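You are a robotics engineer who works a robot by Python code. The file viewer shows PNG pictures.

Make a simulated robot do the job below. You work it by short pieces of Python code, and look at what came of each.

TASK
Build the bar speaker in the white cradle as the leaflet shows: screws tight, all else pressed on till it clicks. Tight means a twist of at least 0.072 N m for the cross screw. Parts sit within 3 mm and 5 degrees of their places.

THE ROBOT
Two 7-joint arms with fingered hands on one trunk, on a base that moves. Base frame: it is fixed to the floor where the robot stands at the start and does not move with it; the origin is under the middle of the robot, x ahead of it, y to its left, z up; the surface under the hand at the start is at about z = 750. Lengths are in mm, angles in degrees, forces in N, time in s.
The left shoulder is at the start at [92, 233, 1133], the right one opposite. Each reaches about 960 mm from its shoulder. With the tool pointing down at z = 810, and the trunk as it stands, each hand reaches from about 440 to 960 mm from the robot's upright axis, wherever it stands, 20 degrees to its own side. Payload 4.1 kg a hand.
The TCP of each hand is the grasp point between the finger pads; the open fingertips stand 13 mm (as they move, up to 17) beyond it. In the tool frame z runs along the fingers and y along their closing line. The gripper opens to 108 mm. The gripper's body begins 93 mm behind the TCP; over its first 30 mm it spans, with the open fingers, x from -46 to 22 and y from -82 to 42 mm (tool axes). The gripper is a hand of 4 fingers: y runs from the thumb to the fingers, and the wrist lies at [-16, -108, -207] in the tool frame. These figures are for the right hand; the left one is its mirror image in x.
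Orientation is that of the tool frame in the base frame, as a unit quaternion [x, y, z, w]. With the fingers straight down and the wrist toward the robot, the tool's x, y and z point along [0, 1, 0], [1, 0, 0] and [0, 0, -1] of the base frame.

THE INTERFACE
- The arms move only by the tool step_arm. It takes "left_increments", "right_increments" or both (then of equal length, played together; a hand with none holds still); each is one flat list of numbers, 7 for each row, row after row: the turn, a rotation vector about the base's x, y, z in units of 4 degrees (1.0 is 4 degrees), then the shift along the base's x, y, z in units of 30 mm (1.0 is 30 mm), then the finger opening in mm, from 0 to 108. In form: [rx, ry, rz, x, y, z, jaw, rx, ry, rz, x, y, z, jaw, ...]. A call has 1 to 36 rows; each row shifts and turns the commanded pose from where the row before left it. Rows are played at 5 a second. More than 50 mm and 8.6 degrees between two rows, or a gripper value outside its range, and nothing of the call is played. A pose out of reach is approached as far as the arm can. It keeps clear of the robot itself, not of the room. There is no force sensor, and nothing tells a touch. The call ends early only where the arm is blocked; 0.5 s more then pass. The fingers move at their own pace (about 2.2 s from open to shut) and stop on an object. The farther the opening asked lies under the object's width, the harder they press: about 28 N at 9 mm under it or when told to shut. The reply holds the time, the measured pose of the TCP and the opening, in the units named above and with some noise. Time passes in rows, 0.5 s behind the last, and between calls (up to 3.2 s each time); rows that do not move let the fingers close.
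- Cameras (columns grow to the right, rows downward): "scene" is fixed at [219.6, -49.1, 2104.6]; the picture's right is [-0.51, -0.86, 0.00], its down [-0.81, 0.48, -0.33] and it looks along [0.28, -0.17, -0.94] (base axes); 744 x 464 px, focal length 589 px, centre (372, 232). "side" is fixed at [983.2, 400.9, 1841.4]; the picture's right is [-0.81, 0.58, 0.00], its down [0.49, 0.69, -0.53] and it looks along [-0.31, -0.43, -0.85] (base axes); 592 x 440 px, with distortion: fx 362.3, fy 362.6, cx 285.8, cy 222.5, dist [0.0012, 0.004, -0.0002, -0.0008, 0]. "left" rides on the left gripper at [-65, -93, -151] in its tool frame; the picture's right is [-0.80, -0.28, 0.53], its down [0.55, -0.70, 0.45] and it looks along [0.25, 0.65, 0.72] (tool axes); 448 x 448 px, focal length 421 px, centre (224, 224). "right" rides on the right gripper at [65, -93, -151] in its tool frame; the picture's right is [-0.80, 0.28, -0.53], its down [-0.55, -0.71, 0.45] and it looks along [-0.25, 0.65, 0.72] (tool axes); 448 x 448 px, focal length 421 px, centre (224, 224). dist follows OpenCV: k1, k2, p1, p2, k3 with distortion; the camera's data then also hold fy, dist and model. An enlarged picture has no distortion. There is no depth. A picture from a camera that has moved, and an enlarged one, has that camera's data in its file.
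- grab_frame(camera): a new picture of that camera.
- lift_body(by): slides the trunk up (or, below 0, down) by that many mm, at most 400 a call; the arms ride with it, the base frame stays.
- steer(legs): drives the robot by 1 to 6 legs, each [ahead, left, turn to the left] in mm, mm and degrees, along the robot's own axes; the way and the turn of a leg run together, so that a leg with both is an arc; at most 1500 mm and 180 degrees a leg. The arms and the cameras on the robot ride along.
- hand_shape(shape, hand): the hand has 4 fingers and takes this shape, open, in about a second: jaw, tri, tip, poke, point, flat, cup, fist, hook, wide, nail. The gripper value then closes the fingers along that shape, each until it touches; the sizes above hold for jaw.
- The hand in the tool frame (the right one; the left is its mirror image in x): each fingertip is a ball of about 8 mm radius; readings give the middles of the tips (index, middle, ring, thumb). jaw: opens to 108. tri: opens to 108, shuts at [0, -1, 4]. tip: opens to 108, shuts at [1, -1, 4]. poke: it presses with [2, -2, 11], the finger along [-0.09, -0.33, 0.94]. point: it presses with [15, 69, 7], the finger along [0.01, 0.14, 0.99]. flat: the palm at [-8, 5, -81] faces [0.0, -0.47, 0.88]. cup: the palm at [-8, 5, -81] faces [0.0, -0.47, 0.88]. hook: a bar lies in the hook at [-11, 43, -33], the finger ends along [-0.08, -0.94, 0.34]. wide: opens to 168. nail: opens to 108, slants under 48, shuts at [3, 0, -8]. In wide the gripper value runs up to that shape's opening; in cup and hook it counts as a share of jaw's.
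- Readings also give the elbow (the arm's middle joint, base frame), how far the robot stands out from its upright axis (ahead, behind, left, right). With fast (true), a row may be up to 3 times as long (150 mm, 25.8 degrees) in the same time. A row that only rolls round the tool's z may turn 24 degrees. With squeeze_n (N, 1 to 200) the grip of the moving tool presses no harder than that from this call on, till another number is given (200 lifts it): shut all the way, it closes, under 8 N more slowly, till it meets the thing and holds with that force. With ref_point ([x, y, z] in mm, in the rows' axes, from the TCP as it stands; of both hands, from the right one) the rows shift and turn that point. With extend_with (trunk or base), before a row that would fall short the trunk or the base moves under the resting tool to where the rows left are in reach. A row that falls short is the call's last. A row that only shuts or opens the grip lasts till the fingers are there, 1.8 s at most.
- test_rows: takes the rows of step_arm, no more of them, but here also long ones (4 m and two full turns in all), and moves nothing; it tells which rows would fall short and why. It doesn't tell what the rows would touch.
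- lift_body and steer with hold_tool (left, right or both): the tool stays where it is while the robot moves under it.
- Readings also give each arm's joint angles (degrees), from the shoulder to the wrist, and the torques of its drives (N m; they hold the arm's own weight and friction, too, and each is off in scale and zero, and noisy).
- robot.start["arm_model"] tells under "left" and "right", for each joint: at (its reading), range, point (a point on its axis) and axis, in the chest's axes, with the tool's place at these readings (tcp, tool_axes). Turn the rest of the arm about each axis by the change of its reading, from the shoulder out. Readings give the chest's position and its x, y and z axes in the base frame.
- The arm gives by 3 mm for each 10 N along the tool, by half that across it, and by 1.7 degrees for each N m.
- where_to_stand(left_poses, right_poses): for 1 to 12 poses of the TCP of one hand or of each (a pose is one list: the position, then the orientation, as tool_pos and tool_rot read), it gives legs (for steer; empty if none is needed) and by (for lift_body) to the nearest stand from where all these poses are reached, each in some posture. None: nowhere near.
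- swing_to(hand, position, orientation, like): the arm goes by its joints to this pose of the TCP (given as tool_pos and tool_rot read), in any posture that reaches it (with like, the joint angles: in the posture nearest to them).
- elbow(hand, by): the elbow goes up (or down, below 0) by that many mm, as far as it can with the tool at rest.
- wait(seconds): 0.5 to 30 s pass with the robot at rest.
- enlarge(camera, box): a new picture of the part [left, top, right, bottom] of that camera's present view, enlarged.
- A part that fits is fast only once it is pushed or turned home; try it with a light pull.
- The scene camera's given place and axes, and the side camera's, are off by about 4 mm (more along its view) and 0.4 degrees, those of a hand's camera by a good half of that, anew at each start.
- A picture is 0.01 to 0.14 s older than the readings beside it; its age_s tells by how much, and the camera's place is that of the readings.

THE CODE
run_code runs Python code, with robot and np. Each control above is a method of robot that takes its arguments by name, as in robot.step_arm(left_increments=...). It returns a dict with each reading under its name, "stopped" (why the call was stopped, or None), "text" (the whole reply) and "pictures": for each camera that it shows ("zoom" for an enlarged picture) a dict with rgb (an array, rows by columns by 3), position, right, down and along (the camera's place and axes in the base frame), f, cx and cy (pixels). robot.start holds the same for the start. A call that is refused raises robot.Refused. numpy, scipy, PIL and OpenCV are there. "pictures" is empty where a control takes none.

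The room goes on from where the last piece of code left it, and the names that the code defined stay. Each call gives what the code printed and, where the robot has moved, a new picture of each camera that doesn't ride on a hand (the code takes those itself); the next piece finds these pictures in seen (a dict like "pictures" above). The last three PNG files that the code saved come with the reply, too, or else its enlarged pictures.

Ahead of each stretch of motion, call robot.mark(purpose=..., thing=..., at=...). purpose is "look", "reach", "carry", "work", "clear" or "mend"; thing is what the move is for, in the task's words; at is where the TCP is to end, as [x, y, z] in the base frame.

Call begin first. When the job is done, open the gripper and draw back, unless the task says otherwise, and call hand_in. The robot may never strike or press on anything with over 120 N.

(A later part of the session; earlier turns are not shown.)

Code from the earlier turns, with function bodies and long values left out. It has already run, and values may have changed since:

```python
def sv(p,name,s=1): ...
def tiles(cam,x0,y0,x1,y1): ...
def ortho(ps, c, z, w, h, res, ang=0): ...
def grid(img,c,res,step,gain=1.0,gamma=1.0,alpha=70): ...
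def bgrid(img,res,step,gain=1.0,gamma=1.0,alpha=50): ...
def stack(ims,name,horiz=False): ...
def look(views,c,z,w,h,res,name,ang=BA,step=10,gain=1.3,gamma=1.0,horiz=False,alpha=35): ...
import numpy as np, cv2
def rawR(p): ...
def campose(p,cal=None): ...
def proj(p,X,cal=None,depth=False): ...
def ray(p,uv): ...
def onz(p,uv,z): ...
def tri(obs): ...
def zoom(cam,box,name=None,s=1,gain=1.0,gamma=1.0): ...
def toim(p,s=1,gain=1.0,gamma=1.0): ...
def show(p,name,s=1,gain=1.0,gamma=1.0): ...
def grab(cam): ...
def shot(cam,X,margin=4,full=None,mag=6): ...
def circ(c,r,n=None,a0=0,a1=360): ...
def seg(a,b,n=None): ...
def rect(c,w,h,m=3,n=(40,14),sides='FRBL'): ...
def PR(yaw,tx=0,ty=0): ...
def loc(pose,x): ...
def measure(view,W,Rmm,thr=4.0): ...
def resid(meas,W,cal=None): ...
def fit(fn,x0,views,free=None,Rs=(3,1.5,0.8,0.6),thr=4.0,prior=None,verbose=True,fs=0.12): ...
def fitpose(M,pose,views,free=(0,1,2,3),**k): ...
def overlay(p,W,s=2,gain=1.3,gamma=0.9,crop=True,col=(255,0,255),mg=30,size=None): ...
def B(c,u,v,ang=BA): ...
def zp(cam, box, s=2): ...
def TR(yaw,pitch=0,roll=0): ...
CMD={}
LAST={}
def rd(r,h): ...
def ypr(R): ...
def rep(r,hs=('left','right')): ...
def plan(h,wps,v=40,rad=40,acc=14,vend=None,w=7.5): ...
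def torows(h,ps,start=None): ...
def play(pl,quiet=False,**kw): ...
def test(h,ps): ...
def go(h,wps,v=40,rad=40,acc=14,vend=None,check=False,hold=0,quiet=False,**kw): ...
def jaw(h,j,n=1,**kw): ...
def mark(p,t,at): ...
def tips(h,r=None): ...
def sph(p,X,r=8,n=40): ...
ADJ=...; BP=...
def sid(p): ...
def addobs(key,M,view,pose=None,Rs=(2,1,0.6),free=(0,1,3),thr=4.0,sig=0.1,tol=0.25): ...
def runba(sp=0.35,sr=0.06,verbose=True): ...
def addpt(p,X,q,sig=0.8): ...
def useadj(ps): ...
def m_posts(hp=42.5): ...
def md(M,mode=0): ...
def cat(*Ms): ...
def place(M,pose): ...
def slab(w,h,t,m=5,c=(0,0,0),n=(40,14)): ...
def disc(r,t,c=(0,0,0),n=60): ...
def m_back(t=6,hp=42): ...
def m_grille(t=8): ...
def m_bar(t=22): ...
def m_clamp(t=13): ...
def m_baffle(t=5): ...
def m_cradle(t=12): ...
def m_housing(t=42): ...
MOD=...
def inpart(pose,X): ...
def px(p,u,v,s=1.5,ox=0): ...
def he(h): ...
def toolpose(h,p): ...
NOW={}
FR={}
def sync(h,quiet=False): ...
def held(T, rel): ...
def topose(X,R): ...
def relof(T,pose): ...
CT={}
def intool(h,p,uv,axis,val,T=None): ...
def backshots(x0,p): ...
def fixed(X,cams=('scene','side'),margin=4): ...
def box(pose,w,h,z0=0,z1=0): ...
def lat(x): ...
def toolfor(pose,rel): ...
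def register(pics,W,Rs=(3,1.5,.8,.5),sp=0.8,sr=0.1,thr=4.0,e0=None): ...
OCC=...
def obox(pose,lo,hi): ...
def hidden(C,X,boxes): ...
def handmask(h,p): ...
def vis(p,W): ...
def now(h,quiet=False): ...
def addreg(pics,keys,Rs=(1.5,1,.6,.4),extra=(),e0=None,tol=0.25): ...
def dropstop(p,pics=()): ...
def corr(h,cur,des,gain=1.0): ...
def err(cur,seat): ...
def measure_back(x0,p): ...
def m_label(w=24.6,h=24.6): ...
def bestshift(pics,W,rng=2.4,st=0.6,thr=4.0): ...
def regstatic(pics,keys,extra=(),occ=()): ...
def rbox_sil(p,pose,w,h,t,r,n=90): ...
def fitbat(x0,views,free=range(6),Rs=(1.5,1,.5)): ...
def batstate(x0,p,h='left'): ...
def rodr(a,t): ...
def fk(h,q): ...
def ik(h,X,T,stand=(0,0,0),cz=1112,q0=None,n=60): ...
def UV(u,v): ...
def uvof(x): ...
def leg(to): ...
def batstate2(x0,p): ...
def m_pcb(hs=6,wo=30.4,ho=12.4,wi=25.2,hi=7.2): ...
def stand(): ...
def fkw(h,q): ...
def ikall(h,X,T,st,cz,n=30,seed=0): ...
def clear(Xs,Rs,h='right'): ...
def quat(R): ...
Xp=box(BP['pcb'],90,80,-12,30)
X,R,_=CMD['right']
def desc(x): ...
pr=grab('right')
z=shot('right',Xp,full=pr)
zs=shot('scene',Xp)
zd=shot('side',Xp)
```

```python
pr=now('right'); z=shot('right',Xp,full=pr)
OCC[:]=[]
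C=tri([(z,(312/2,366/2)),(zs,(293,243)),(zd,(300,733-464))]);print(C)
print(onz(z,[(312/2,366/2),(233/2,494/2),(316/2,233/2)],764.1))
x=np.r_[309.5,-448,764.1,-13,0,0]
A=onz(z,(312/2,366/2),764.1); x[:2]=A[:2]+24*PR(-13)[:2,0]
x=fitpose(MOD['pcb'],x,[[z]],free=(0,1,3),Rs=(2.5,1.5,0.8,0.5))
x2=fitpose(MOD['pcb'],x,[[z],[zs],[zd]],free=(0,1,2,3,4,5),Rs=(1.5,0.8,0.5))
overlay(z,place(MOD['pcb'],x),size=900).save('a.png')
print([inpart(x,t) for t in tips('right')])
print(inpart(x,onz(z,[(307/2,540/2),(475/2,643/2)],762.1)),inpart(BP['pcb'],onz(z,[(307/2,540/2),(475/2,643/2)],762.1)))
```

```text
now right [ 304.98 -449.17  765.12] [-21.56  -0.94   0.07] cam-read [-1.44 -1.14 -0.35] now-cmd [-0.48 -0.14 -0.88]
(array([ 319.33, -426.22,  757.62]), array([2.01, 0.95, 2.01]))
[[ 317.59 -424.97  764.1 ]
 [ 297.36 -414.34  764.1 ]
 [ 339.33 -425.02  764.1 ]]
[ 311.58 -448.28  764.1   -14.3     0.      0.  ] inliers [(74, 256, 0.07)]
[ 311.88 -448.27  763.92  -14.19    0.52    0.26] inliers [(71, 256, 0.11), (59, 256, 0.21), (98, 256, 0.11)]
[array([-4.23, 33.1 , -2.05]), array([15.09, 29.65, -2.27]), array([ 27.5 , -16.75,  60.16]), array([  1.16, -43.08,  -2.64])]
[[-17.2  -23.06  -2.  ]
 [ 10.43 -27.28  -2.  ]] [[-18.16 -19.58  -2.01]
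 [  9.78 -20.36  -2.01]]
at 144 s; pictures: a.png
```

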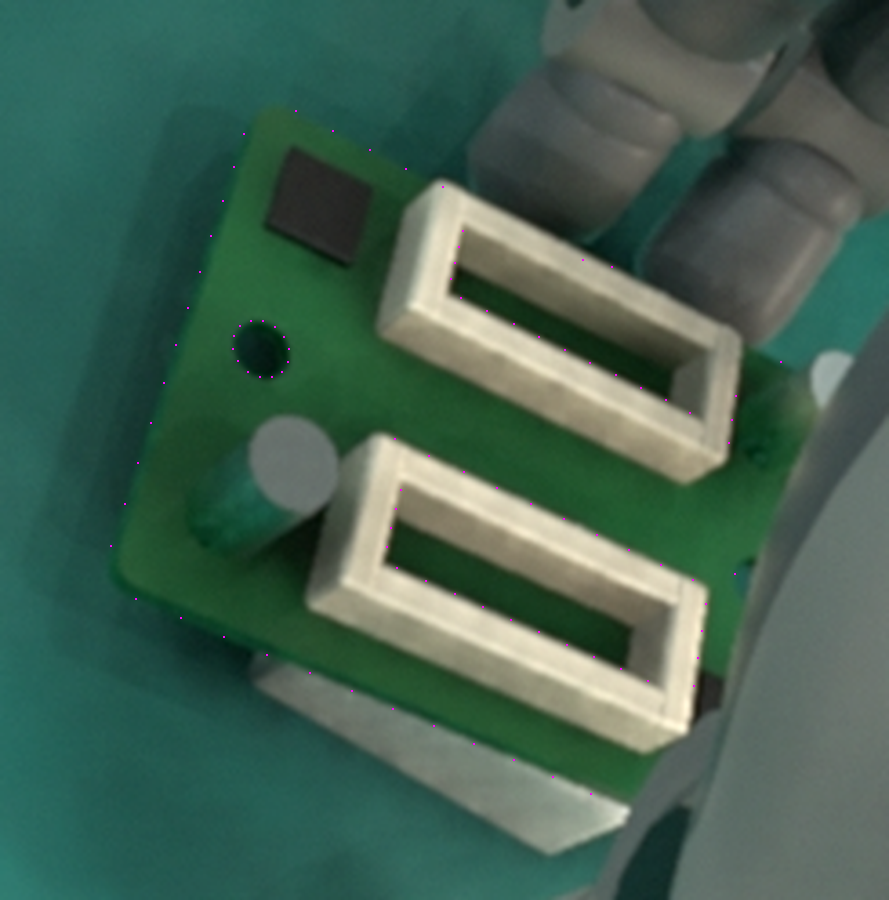

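```python
PCB=x.copy()
tp=tips('right')
ims=[]
for k in (0,3):
    zz=shot('right',tp[k]+np.array([[0,0,18],[0,0,-8]]),margin=30,full=pr)
    ims.append(overlay(zz,np.vstack([sph(zz,tp[j]) for j in (0,1,3)]),s=1.6,crop=False,gain=1.8))
    if k==0:zi=zz
    else: zt=zz
stack(ims,'a.png',True)
zz=shot('side',tp[[0,1,3]]);overlay(zz,np.vstack([sph(zz,tp[j],n=20) for j in (0,1,3)]),s=6,mg=35,gain=2).save('b.png')
tl=tips('left');zz=shot('side',tl[[0,1,3]]);overlay(zz,np.vstack([sph(zz,tl[j],n=20) for j in (0,1,3)]),s=4,mg=50,gain=2).save('c.png')
```

```text
at 144 s; pictures: a.png, b.png, c.png
```

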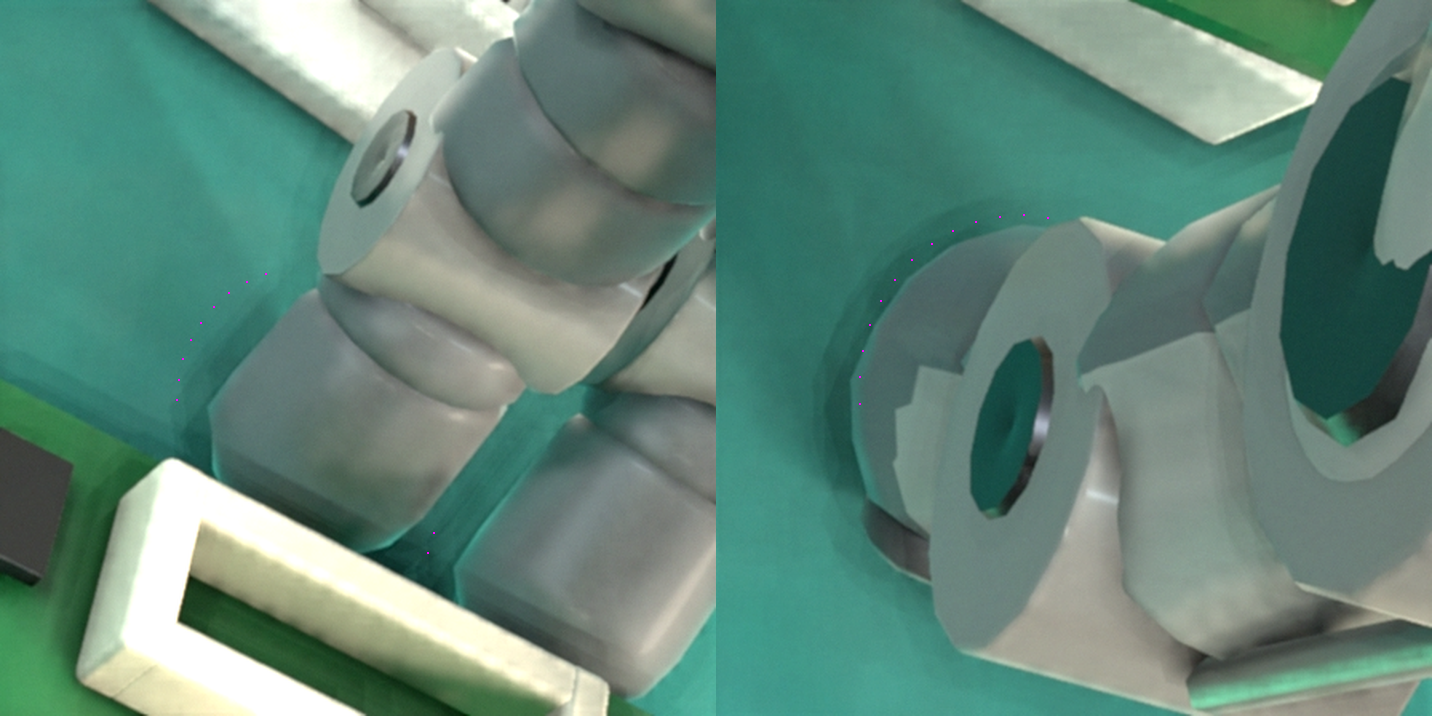

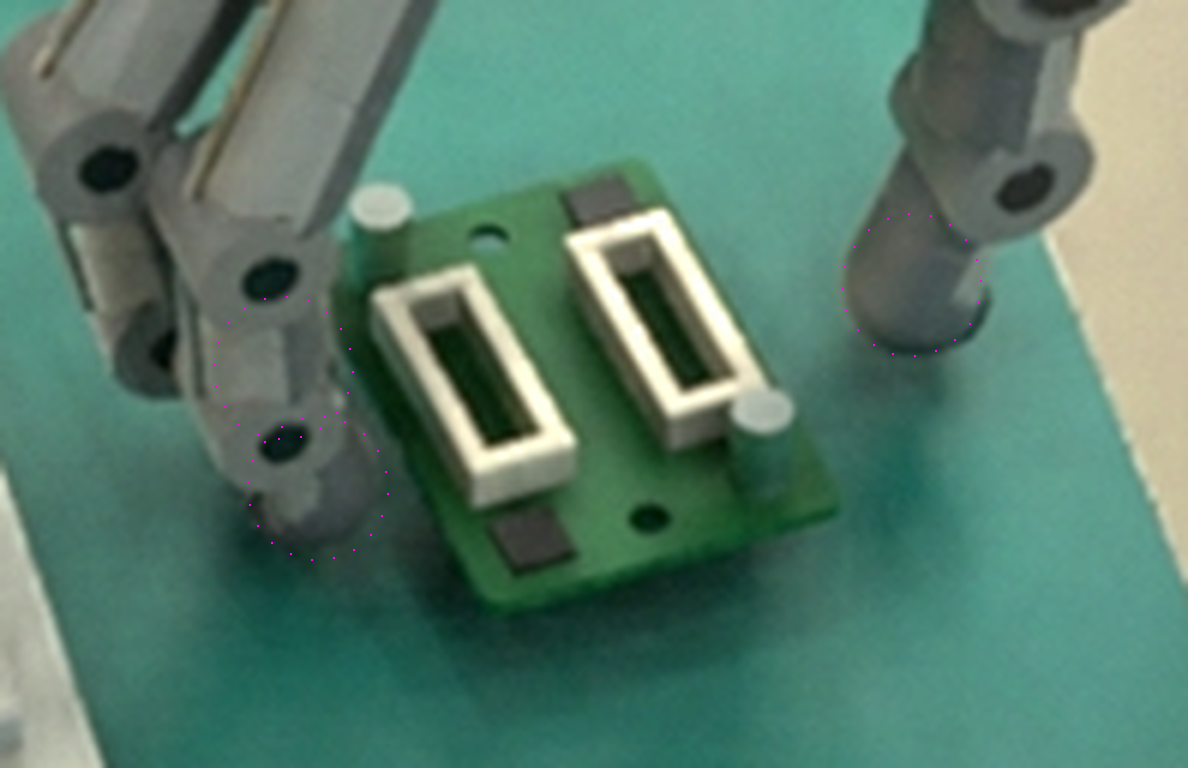

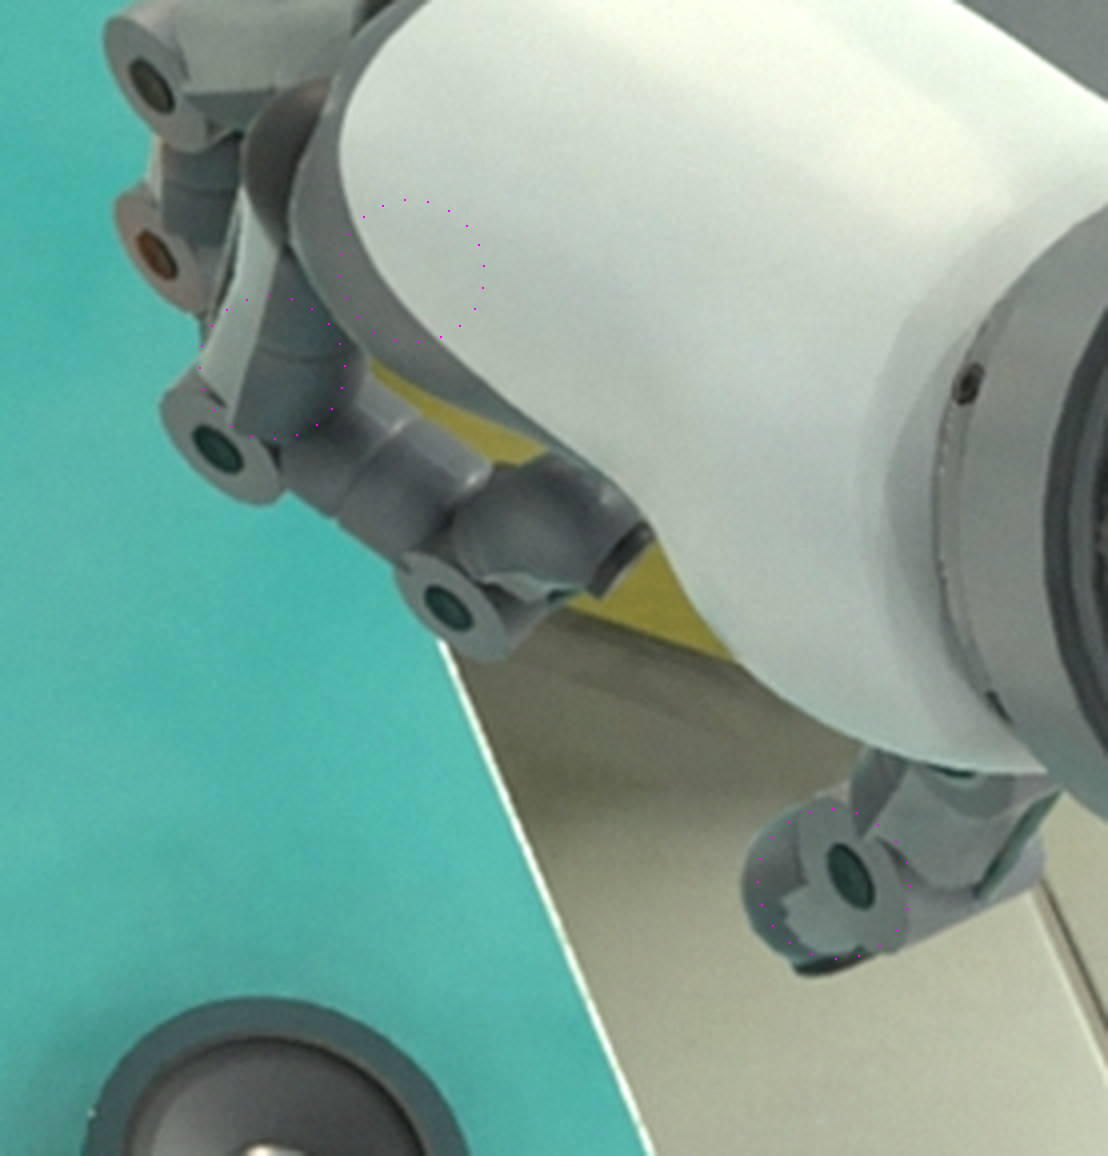

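```python
T=toolpose('right',pr)
zsd=shot('side',tp[[0,1,3]]); W=np.vstack([sph(zsd,tp[j],n=20) for j in (0,1,3)]);uv=proj(zsd,W[:,:3]);lo=np.clip(uv.min(0)-35,0,None).astype(int)
def tt(X): return (X-T[0])@T[1]
for nm,a,b,zz in [('index DIP',(384,158),(283,443),zi),('thumb IP',(1012-716,427),(1026,188),zt)]:
    X,e=tri([(zz,np.array(a)/1.6),(zsd,np.array(b)/6+lo)]);print(nm,tt(X),e)
print(LAST['right_fingertips'])
for xx in(16,18,20):print(intool('right',zi,np.array((384,158))/1.6,0,xx))
# silhouette rays of the index tip's end, on the planes x=tip+-5
for a in [(215,410),(222,478),(365,548),(400,538),(505,410),(320,290)]:
    print(a,[intool('right',zi,np.array(a)/1.6,0,xx) for xx in (3.5,16)])
```

```text
index DIP [ 18.69  44.7  -11.14] [0.01 0.01]
thumb IP [  6.38 -45.89 -18.4 ] [0.15 0.15]
[[10.8, 37.6, 3.9], [-8.8, 36.6, 4.1], [-26.9, -6.8, -59.1], [-4.1, -37.3, 3.2]]
[16.   52.46 -3.22]
[18.   46.71 -9.08]
[ 20.    40.96 -14.93]
(215, 410) [array([ 3.5 , 70.33, 48.45]), array([16.  , 37.99,  8.86])]
(222, 478) [array([ 3.5 , 58.81, 40.47]), array([16.  , 28.75,  2.46])]
(365, 548) [array([ 3.5 , 35.35,  8.76]), array([ 16.  ,   9.94, -22.97])]
(400, 538) [array([ 3.5 , 33.59,  3.86]), array([ 16.  ,   8.53, -26.89])]
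(505, 410) [array([ 3.5 , 39.13, -5.02]), array([ 16.  ,  12.97, -34.01])]
(320, 290) [array([ 3.5 , 75.39, 35.78]), array([16.  , 42.04, -1.3 ])]
at 144 s; pictures: 567_zoom.png
```

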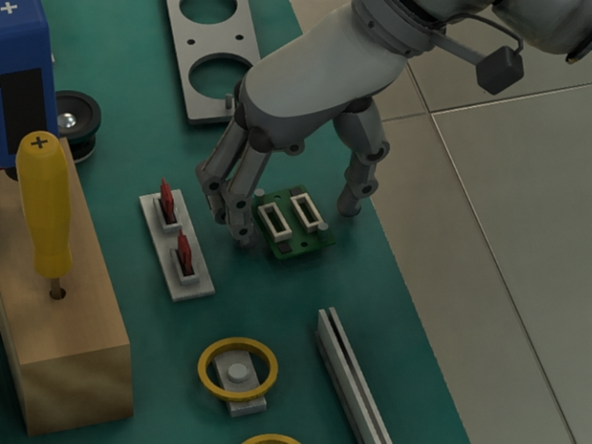

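```python
Cc=tt(campose(zi)[0]);ax=np.array([0,-7.1,15.0]);ax/=np.linalg.norm(ax);nn=np.array([0,-ax[2],ax[1]]);c0=np.array([10.8,37.6,3.9])
for r_ in (5,6,7):
  for nm,a in [('low',(310,482)),('shoulder',(415,385)),('silh',(295,515))]:
    d=ray(zi,np.array(a)/1.6)@T[1];t=(r_-(Cc-c0)@nn)/(d@nn);P=Cc+t*d;print(r_,nm,P-c0,(P-c0)@ax)
show(zi,'a.png',2.4,2.0,1.2)
```

```text
5 low [-0.19 -5.05 -1.01] 1.2503197605657759
5 shoulder [-1.16 -1.16 -9.23] -7.850051191064797
5 silh [-0.84 -6.08  1.15] 3.6424598250111604
6 low [ 0.12 -5.75 -1.87] 0.7723115050447711
6 shoulder [ -0.85  -1.88 -10.05] -8.277330080512101
6 silh [-0.52 -6.77  0.28] 3.1511167560332325
7 low [ 0.44 -6.45 -2.73] 0.2943032495237914
7 shoulder [ -0.53  -2.6  -10.86] -8.704608969959393
7 silh [-0.21 -7.46 -0.59] 2.65977368705533
at 144 s; pictures: a.png
```

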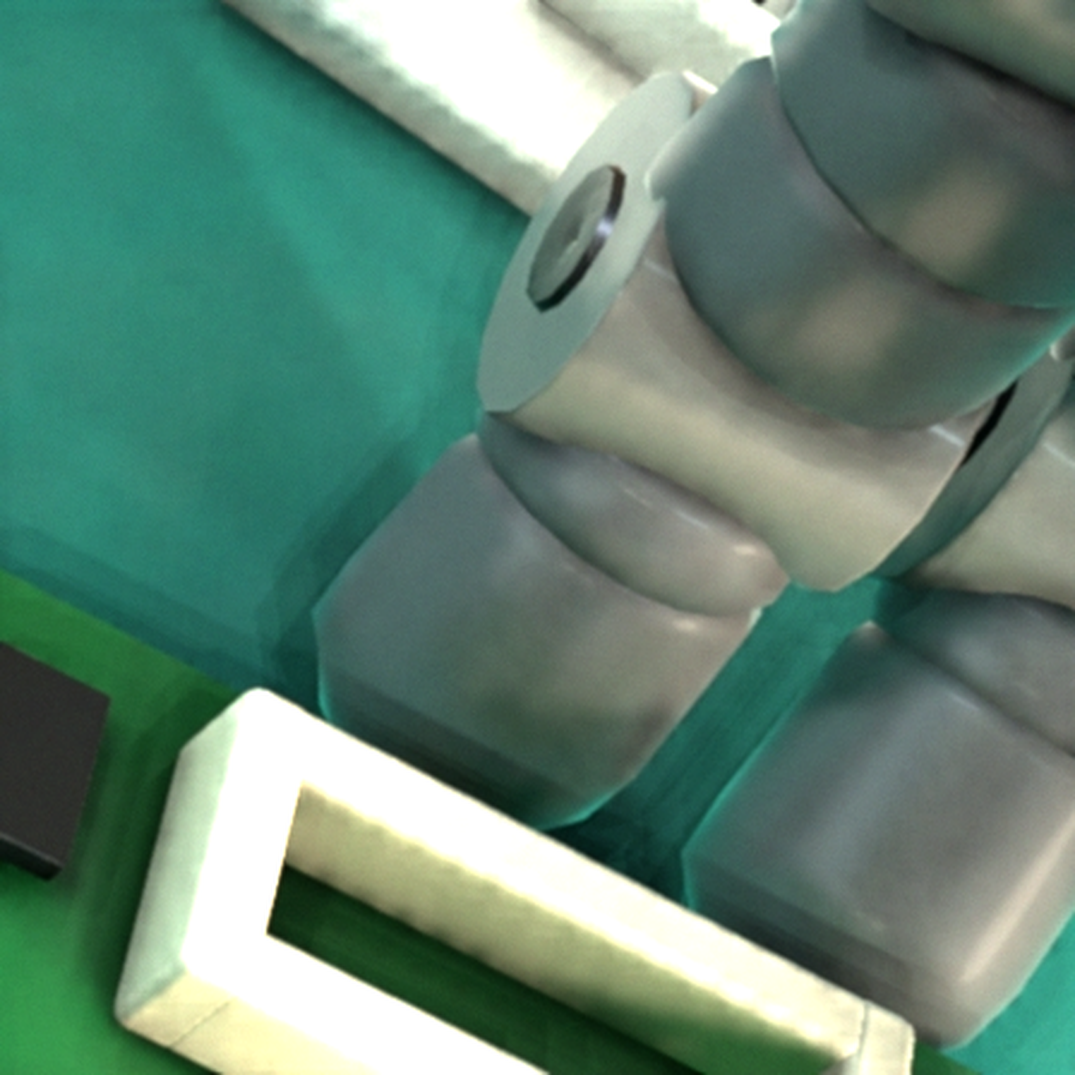

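```python
BP['pcb2']=PCB.copy()
Rg=TR(PCB[3],-2.3,0)
off=CMD['right'][0]-NOW['right'][0]
tgt=np.r_[PCB[:2],766.9]
mark('mend','green PCB',tgt)
go('right',[(tgt+off,Rg,56)],v=6,acc=6)
pr=now('right'); z=shot('right',Xp,full=pr)
x=fitpose(MOD['pcb'],PCB,[[z]],free=(0,1,3),Rs=(2.5,1.5,0.8,0.5))
x3=fitpose(MOD['pcb'],x,[[z]],free=(0,1,2,3),Rs=(0.8,0.5))
T=toolpose('right',pr);tp=np.array(LAST['right_fingertips'])@T[1].T+T[0]
print([inpart(x,t) for t in tp[[0,1,3]]]);print([inpart(x,t) for t in tips('right')[[0,1,3]]])
overlay(z,place(MOD['pcb'],x),size=900,mg=80).save('a.png')
```

```text
right t 145.4 pos [ 312.3 -448.2  767.9] ypr [-14.63  -2.36   0.06] err [ 0.24 -0.06  0.12] w 56.8
   tips [[8.3, 36.1, 4.7], [-8.8, 36.2, 3.0], [-26.9, -6.8, -59.1], [-2.4, -35.6, 3.0]] q [0.9, 34.1, -40.0, 132.5, -5.0, -84.4, 53.6] chest 1192.9
now right [ 312.2  -449.19  767.78] [-14.65  -2.3    0.03] cam-read [-0.19 -1.99 -0.24] now-cmd [ 0.15 -1.05  0.  ]
[ 312.42 -449.32  764.1   -14.16    0.      0.  ] inliers [(88, 256, 0.05)]
[ 312.3  -449.23  764.31  -14.19    0.      0.  ] inliers [(88, 256, 0.04)]
[array([-7.07, 36.24,  0.3 ]), array([10.03, 36.13,  1.99]), array([  3.01, -35.56,  -0.85])]
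[array([-9.06, 35.94,  0.6 ]), array([ 8.04, 35.83,  2.29]), array([  1.05, -35.85,  -0.67])]
at 145 s; pictures: scene, side, a.png
```

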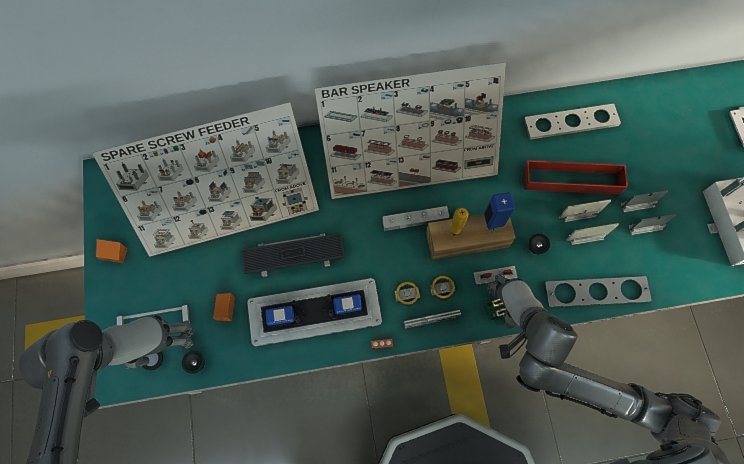

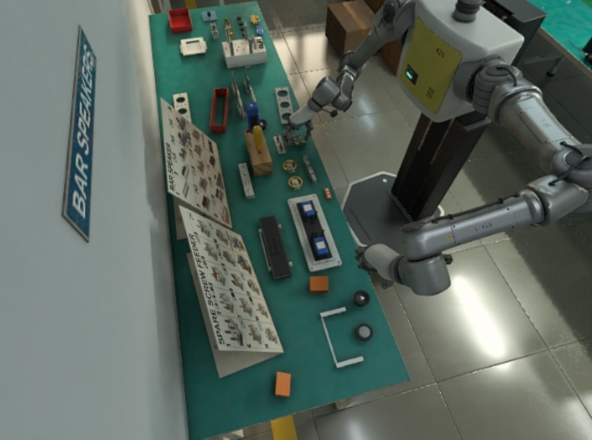

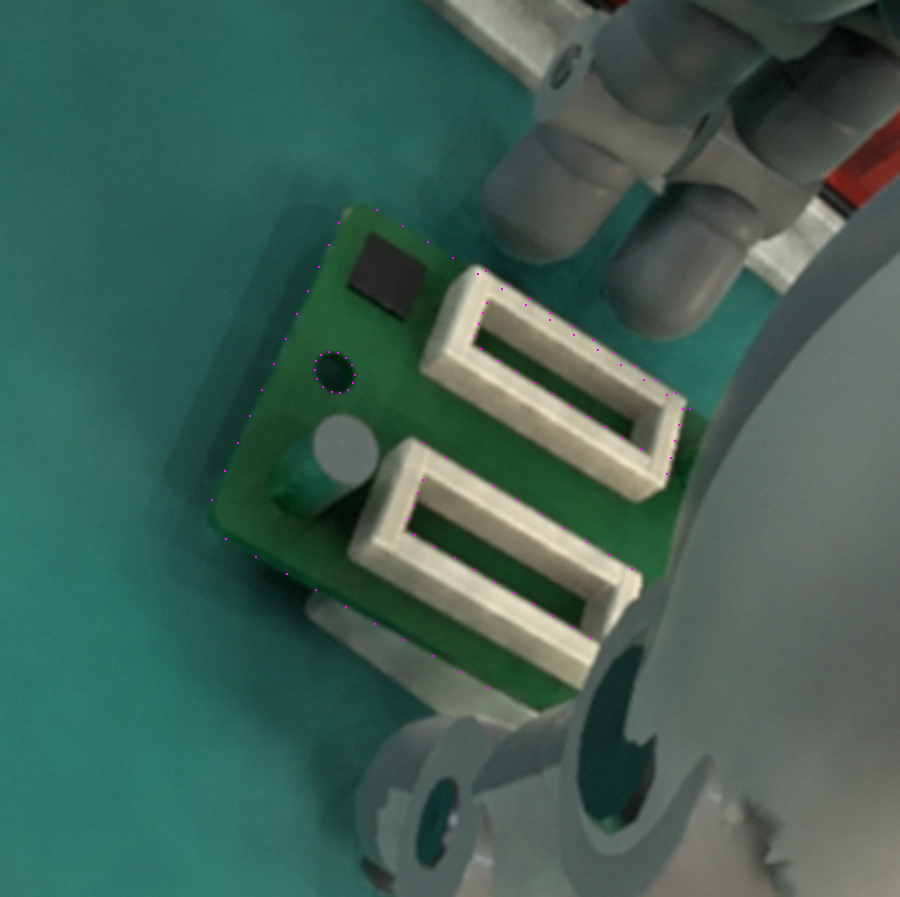

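```python
X,R,_=CMD['right'];X=X+[0,0,-1.0]
mark('reach','green PCB',X)
play({'right':[(X,R,50),(X,R,30)]+[(X,R,30)]*3},squeeze_n=4)
pr=now('right'); z=shot('right',Xp,full=pr)
x4=fitpose(MOD['pcb'],x,[[z]],free=(0,1,2,3,4,5),Rs=(2.5,1.5,0.8,0.5))
T=toolpose('right',pr);tp=np.array(LAST['right_fingertips'])@T[1].T+T[0]
print([inpart(x4,t) for t in tp[[0,1,3]]])
overlay(z,place(MOD['pcb'],x4),size=900,mg=80).save('a.png')
```

```text
right t 147.1 pos [ 312.  -447.9  767.5] ypr [-14.79  -2.29  -0.03] err [-0.06  0.24  0.72] w 41.0
   tips [[9.1, 26.4, 4.9], [-8.5, 28.3, 4.0], [-26.7, -6.8, -65.8], [-1.9, -28.9, 2.4]] q [0.8, 34.1, -40.1, 132.4, -5.1, -84.3, 53.7] chest 1192.9
now right [ 311.9  -448.77  767.38] [-14.74  -2.29   0.02] cam-read [-0.2  -1.73 -0.25] now-cmd [-0.16 -0.63  0.6 ]
[ 312.08 -449.19  763.91  -13.59   -0.07   -0.51] inliers [(72, 256, 0.04)]
[array([-8.1 , 26.58, -0.39]), array([ 9.55, 28.1 ,  0.41]), array([  1.82, -28.98,  -0.27])]
at 147 s; pictures: scene, side, a.png
```

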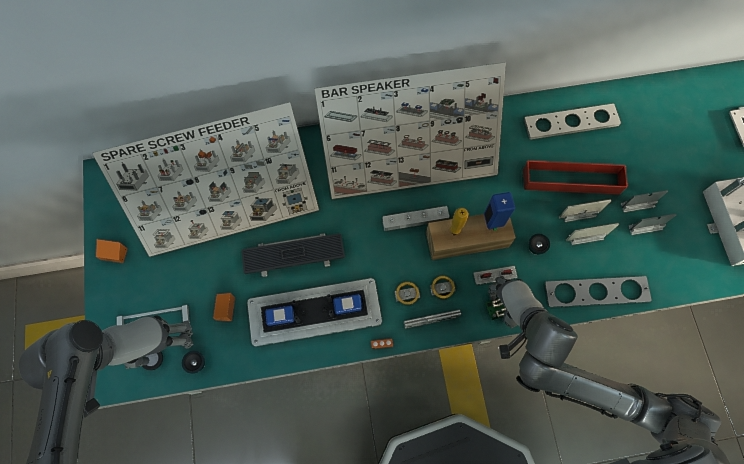

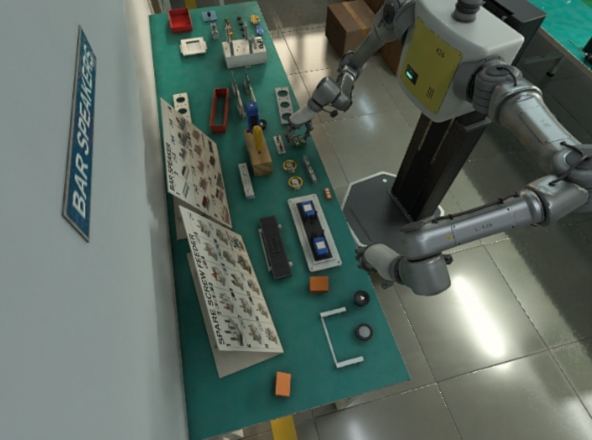

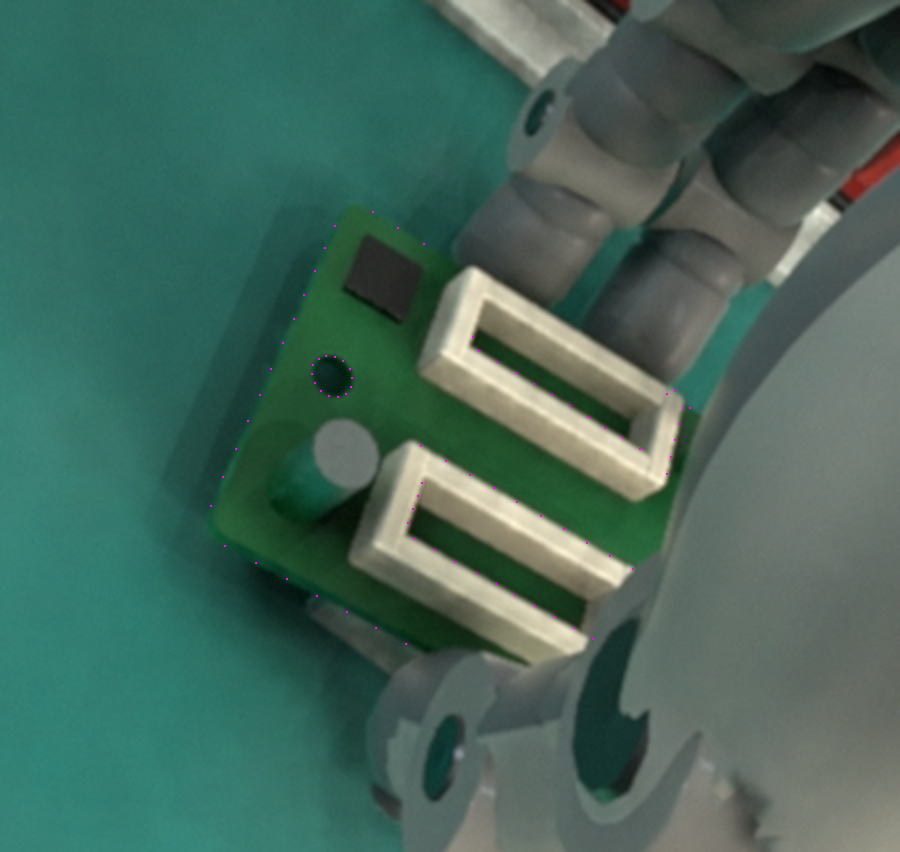

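```python
rel=relof(T,x4); s=BP['backc']; c=BP['cradle']
seat=np.r_[loc(s,(0,0,7.0)),s[3],0,0]
mark('carry','green PCB',toolfor(seat,rel)[0])
X,R,_=CMD['right']
go('right',[(X+[0,0,28],R,30)],v=8,acc=5)
pr=now('right'); T=toolpose('right',pr); g=held(T,rel); z=shot('right',box(g,90,80,-12,30),full=pr)
x5=fitpose(MOD['pcb'],g,[[z]],free=(0,1,2,3,4,5),Rs=(2.5,1.5,0.8,0.5))
print(g,err(x5,g))
overlay(z,place(MOD['pcb'],x5),size=900,mg=80).save('a.png')
```

```text
right t 148.4 pos [ 311.6 -448.   793.6] ypr [-14.8   -2.27   0.13] err [-0.46  0.14 -1.18] w 40.9
   tips [[9.1, 26.4, 4.9], [-8.5, 28.3, 4.0], [-27.1, -7.1, -67.6], [-1.9, -28.9, 2.4]] q [2.7, 34.0, -39.0, 136.1, -3.0, -89.3, 53.0] chest 1192.9
now right [ 312.34 -447.88  793.78] [-14.84  -2.28   0.18] cam-read [1.48 0.23 0.35] now-cmd [ 0.28  0.26 -1.  ]
[ 313.64 -447.48  790.3   -13.75   -0.16   -0.09] inliers [(69, 256, 0.03)]
[ 313.36 -447.32  790.62  -13.73   -0.07   -0.36] [ 0.09  0.32 -0.31 -0.02 -0.16 -0.09]
at 148 s; pictures: scene, side, a.png
```

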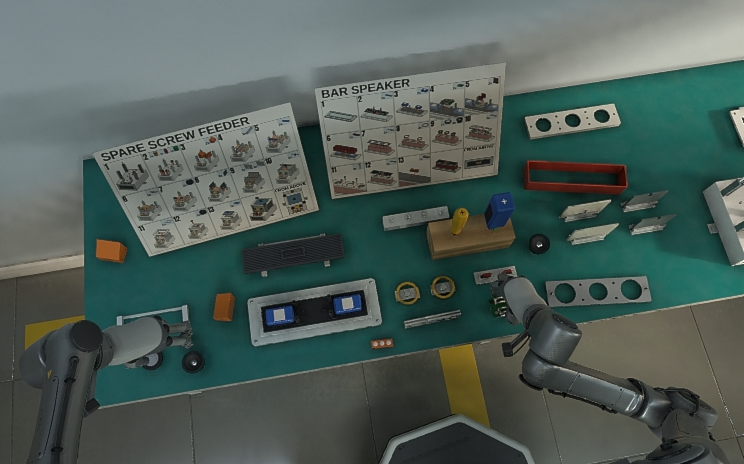

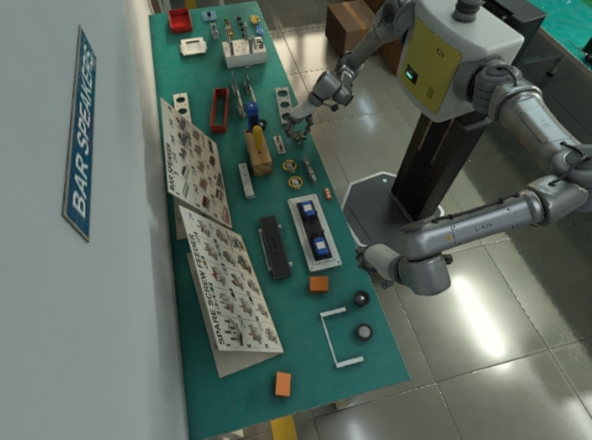

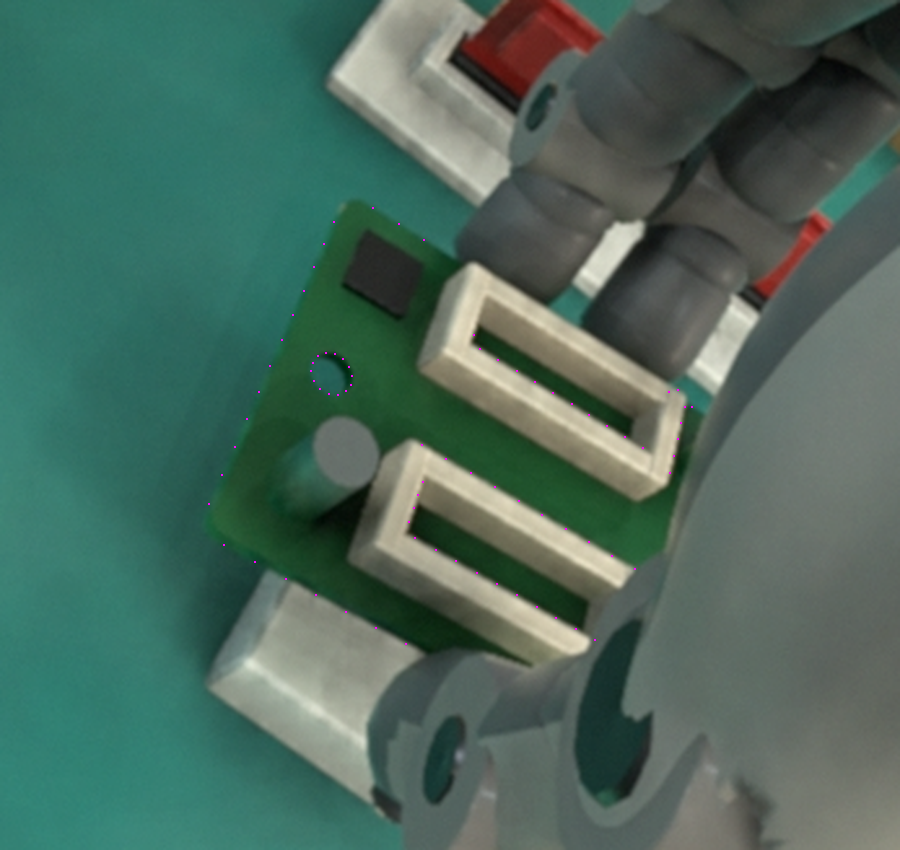

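```python
rel=relof(T,x5); rel0=rel
hv=seat+[0,0,44,0,0,0]
Xh,Rh=toolfor(hv,rel)[:2]
X,R,_=CMD['right']
go('right',[(X+[10,25,48],R,30),(Xh+[0,0,22],Rh,30),(Xh,Rh,30)],v=32,rad=[45,22],acc=8,check=True)
pr=now('right'); T=toolpose('right',pr); g=held(T,rel); z=shot('right',box(g,90,80,-12,30),full=pr)
show(pr,'b.png',2,1.3)
x6=fitpose(MOD['pcb'],g,[[z]],free=(0,1,2,3,4,5),Rs=(1.5,0.8,0.5))
print(g,err(x6,g))
overlay(z,cat(place(MOD['pcb'],x6),place(MOD['posts'],s)),size=900,mg=80).save('a.png')
```

```text
right t 152.4 pos [527.  -75.8 824.6] ypr [-22.43  -2.7    0.12] err [ 1.5   0.22 -0.51] w 40.9
   tips [[9.1, 26.4, 4.9], [-8.5, 28.3, 4.0], [-27.1, -7.1, -67.6], [-1.9, -28.9, 2.4]] q [57.8, -4.5, -71.5, 79.1, 12.9, -98.3, 95.0] chest 1194.0
now right [526.75 -76.17 824.73] [-22.46  -2.67   0.07] cam-read [-0.51 -0.74  0.26] now-cmd [ 1.24 -0.16 -0.38]
[526.74 -75.76 822.02 -21.11  -0.07  -0.05] inliers [(73, 256, 0.04)]
[527.11 -76.36 821.22 -21.37   0.2   -0.26] [-0.42 -0.56  0.81  0.26 -0.07 -0.05]
at 152 s; pictures: scene, side, b.png, a.png
```

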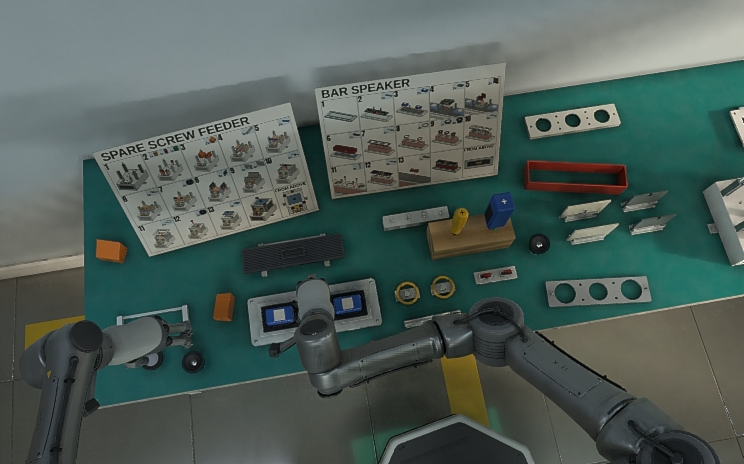

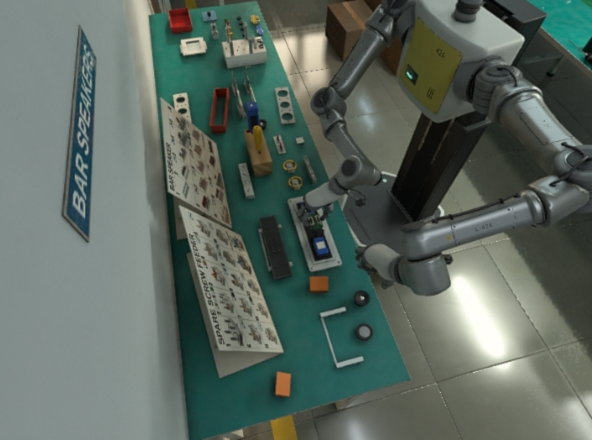

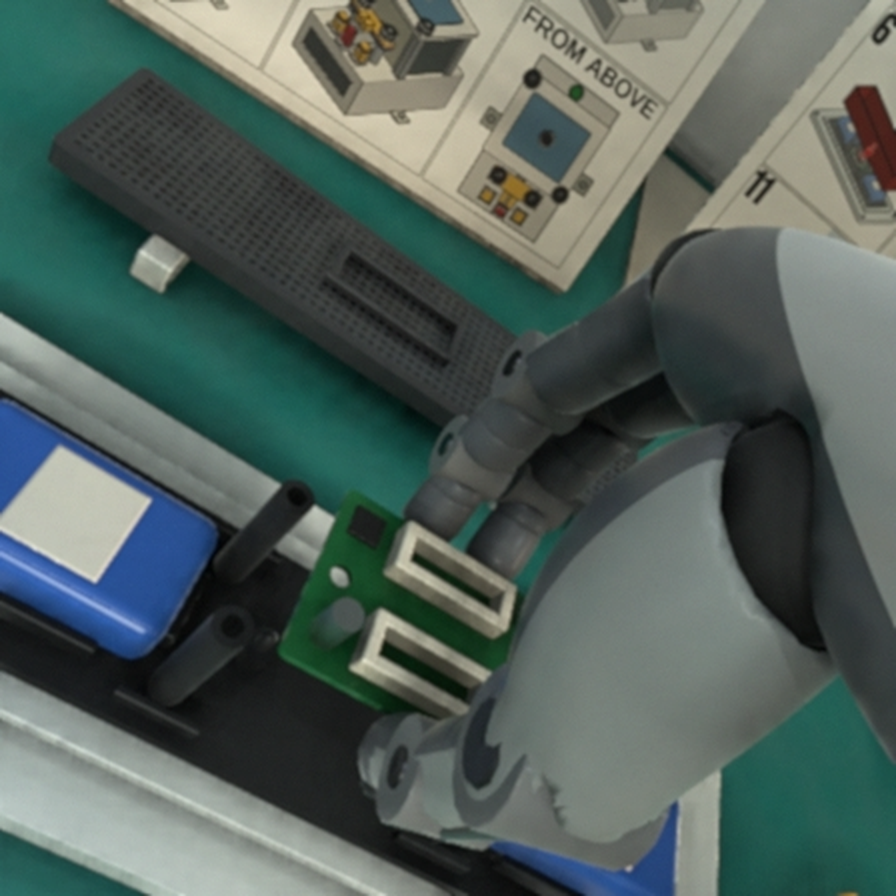

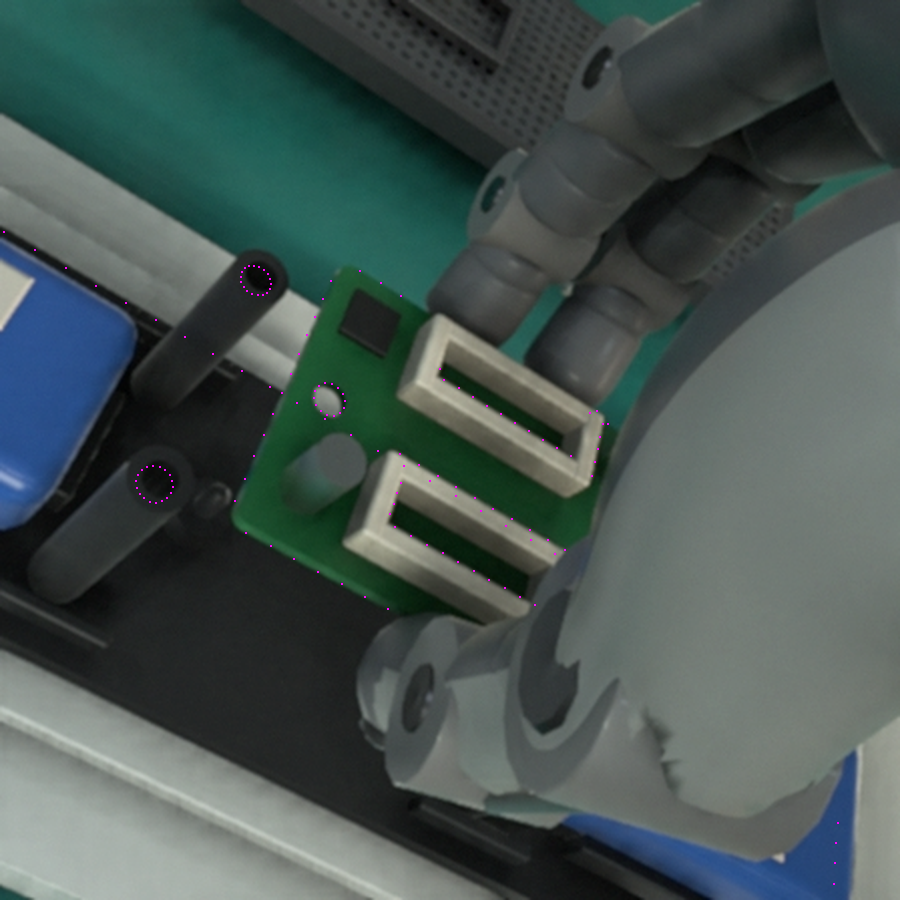

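```python
def tiles(h,p,X,n=2,m=6):
    """enlarged tiles of a hand picture over the points X"""
    uv=np.clip(proj(p,np.atleast_2d(X)),0,448);lo=np.clip(uv.min(0)-m,0,448);hi=np.clip(uv.max(0)+m,0,448)
    w=max(max(hi-lo)/n*1.1,75);k=np.maximum(np.ceil((hi-lo-0.1*w)/(0.9*w)).astype(int),1);out=[]
    for i in range(k[0]):
        for j in range(k[1]):
            cc=lo+(hi-lo)*[(i+.5)/k[0],(j+.5)/k[1]];cc=np.clip(cc,w/2,448-w/2);out.append(zoom(h,[*(cc-w/2),*(cc+w/2)]))
    return out
zr=tiles('right',pr,box(s,260,90,-10,42),3)
occ=[obox(x6,(-31,-23,-3),(31,23,8))]+[obox(s,(u-26,-19,0),(u+26,19,19)) for u in(-78,78)]
e=regstatic(zr+[pr],[('cradle','rim'),('backc','posts')],occ=occ)
OCC[:]=[]
x6=fitpose(MOD['pcb'],g,[zr],free=(0,1,2,3,4,5),Rs=(1.5,0.8,0.5));print(err(x6,seat))
pl=now('left');zl=tiles('left',pl,box(s,260,90,-10,60),2)
show(shot('left',box(s,120,90,-10,70),full=pl),'a.png',2,1.5)
```

```text
reg [ 0.03 -0.03  0.07 -0.49  0.37 -0.82] 81 / 88
[526.61 -75.77 820.44 -21.07   0.34   0.08] inliers [(75, 256, 0.04)]
[-0.22  0.44 42.97  0.32  0.34  0.08]
now left [560.63 211.66 965.49] [-90.14  -0.2   -0.16] cam-read [-0.53 -0.88 -0.81] now-cmd [-1.81  0.81 -0.15]
at 152 s; pictures: a.png
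```

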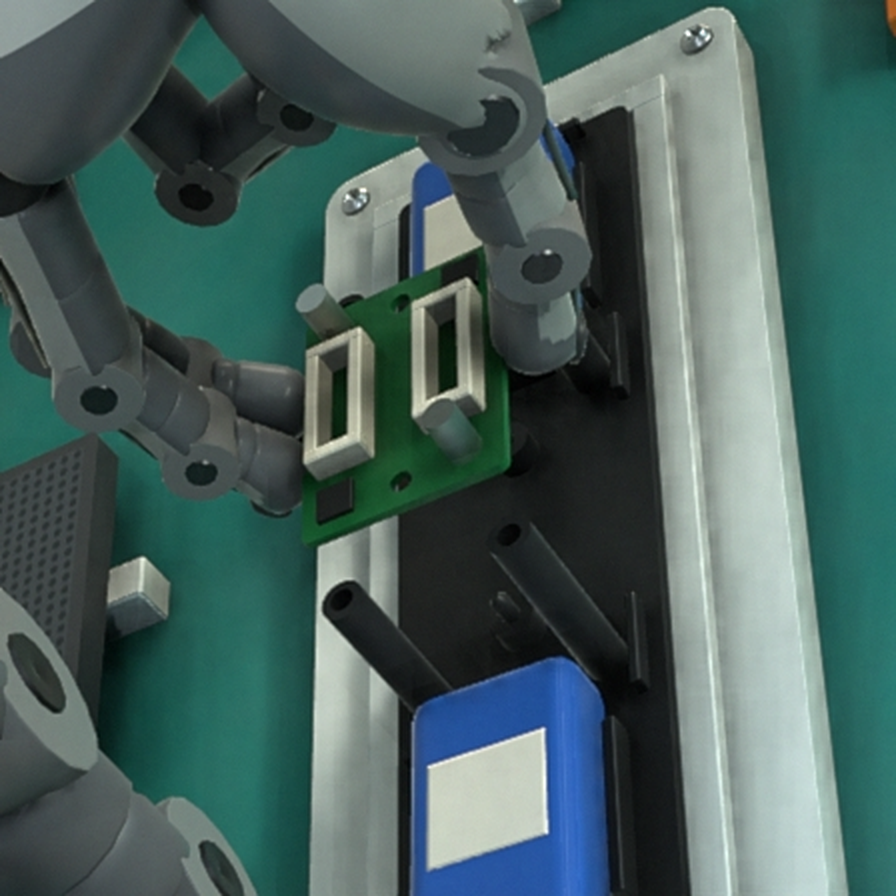

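```python
el=regstatic(zl+[pl],[('cradle','rim'),('backc','posts')],occ=occ+[obox(x6,(-20,-60,-8),(30,60,120))])
OCC[:]=[]
x7=fitpose(MOD['pcb'],x6,[zr,zl],free=(0,1,2,3,4,5),Rs=(1.5,0.8,0.5));print(err(x7,seat))
overlay(zl,cat(place(MOD['pcb'],x7),place(MOD['posts'],s)),size=900,mg=20).save('a.png')
zp=shot('right',loc(s,[(-24,0,0),(-24,0,14)]),full=pr);useadj([zp]);print(sid(zp) in ADJ, zp.get('adj'))
Mp=cat(circ((-24,0,5),4.5),circ((-24,0,12),1.0),circ((-24,0,10),2))
zq=shot('left',loc(s,[(-24,0,0),(-24,0,14)]),full=pl);useadj([zq])
stack([overlay(zp,place(Mp,s),size=600,mg=50,gain=3.5),overlay(zq,place(Mp,s),size=600,mg=50,gain=3.5)],'b.png',True)
```

```text
reg [ 0.09 -0.06  0.05  1.34  0.52 -0.48] 161 / 175
[526.33 -75.41 821.09 -20.94   0.14   0.31] inliers [(74, 256, 0.05), (122, 256, 0.06)]
[-0.45  0.06 43.62  0.45  0.14  0.31]
True [ 0.03 -0.03  0.07 -0.49  0.37 -0.82]
at 152 s; pictures: a.png, b.png
```

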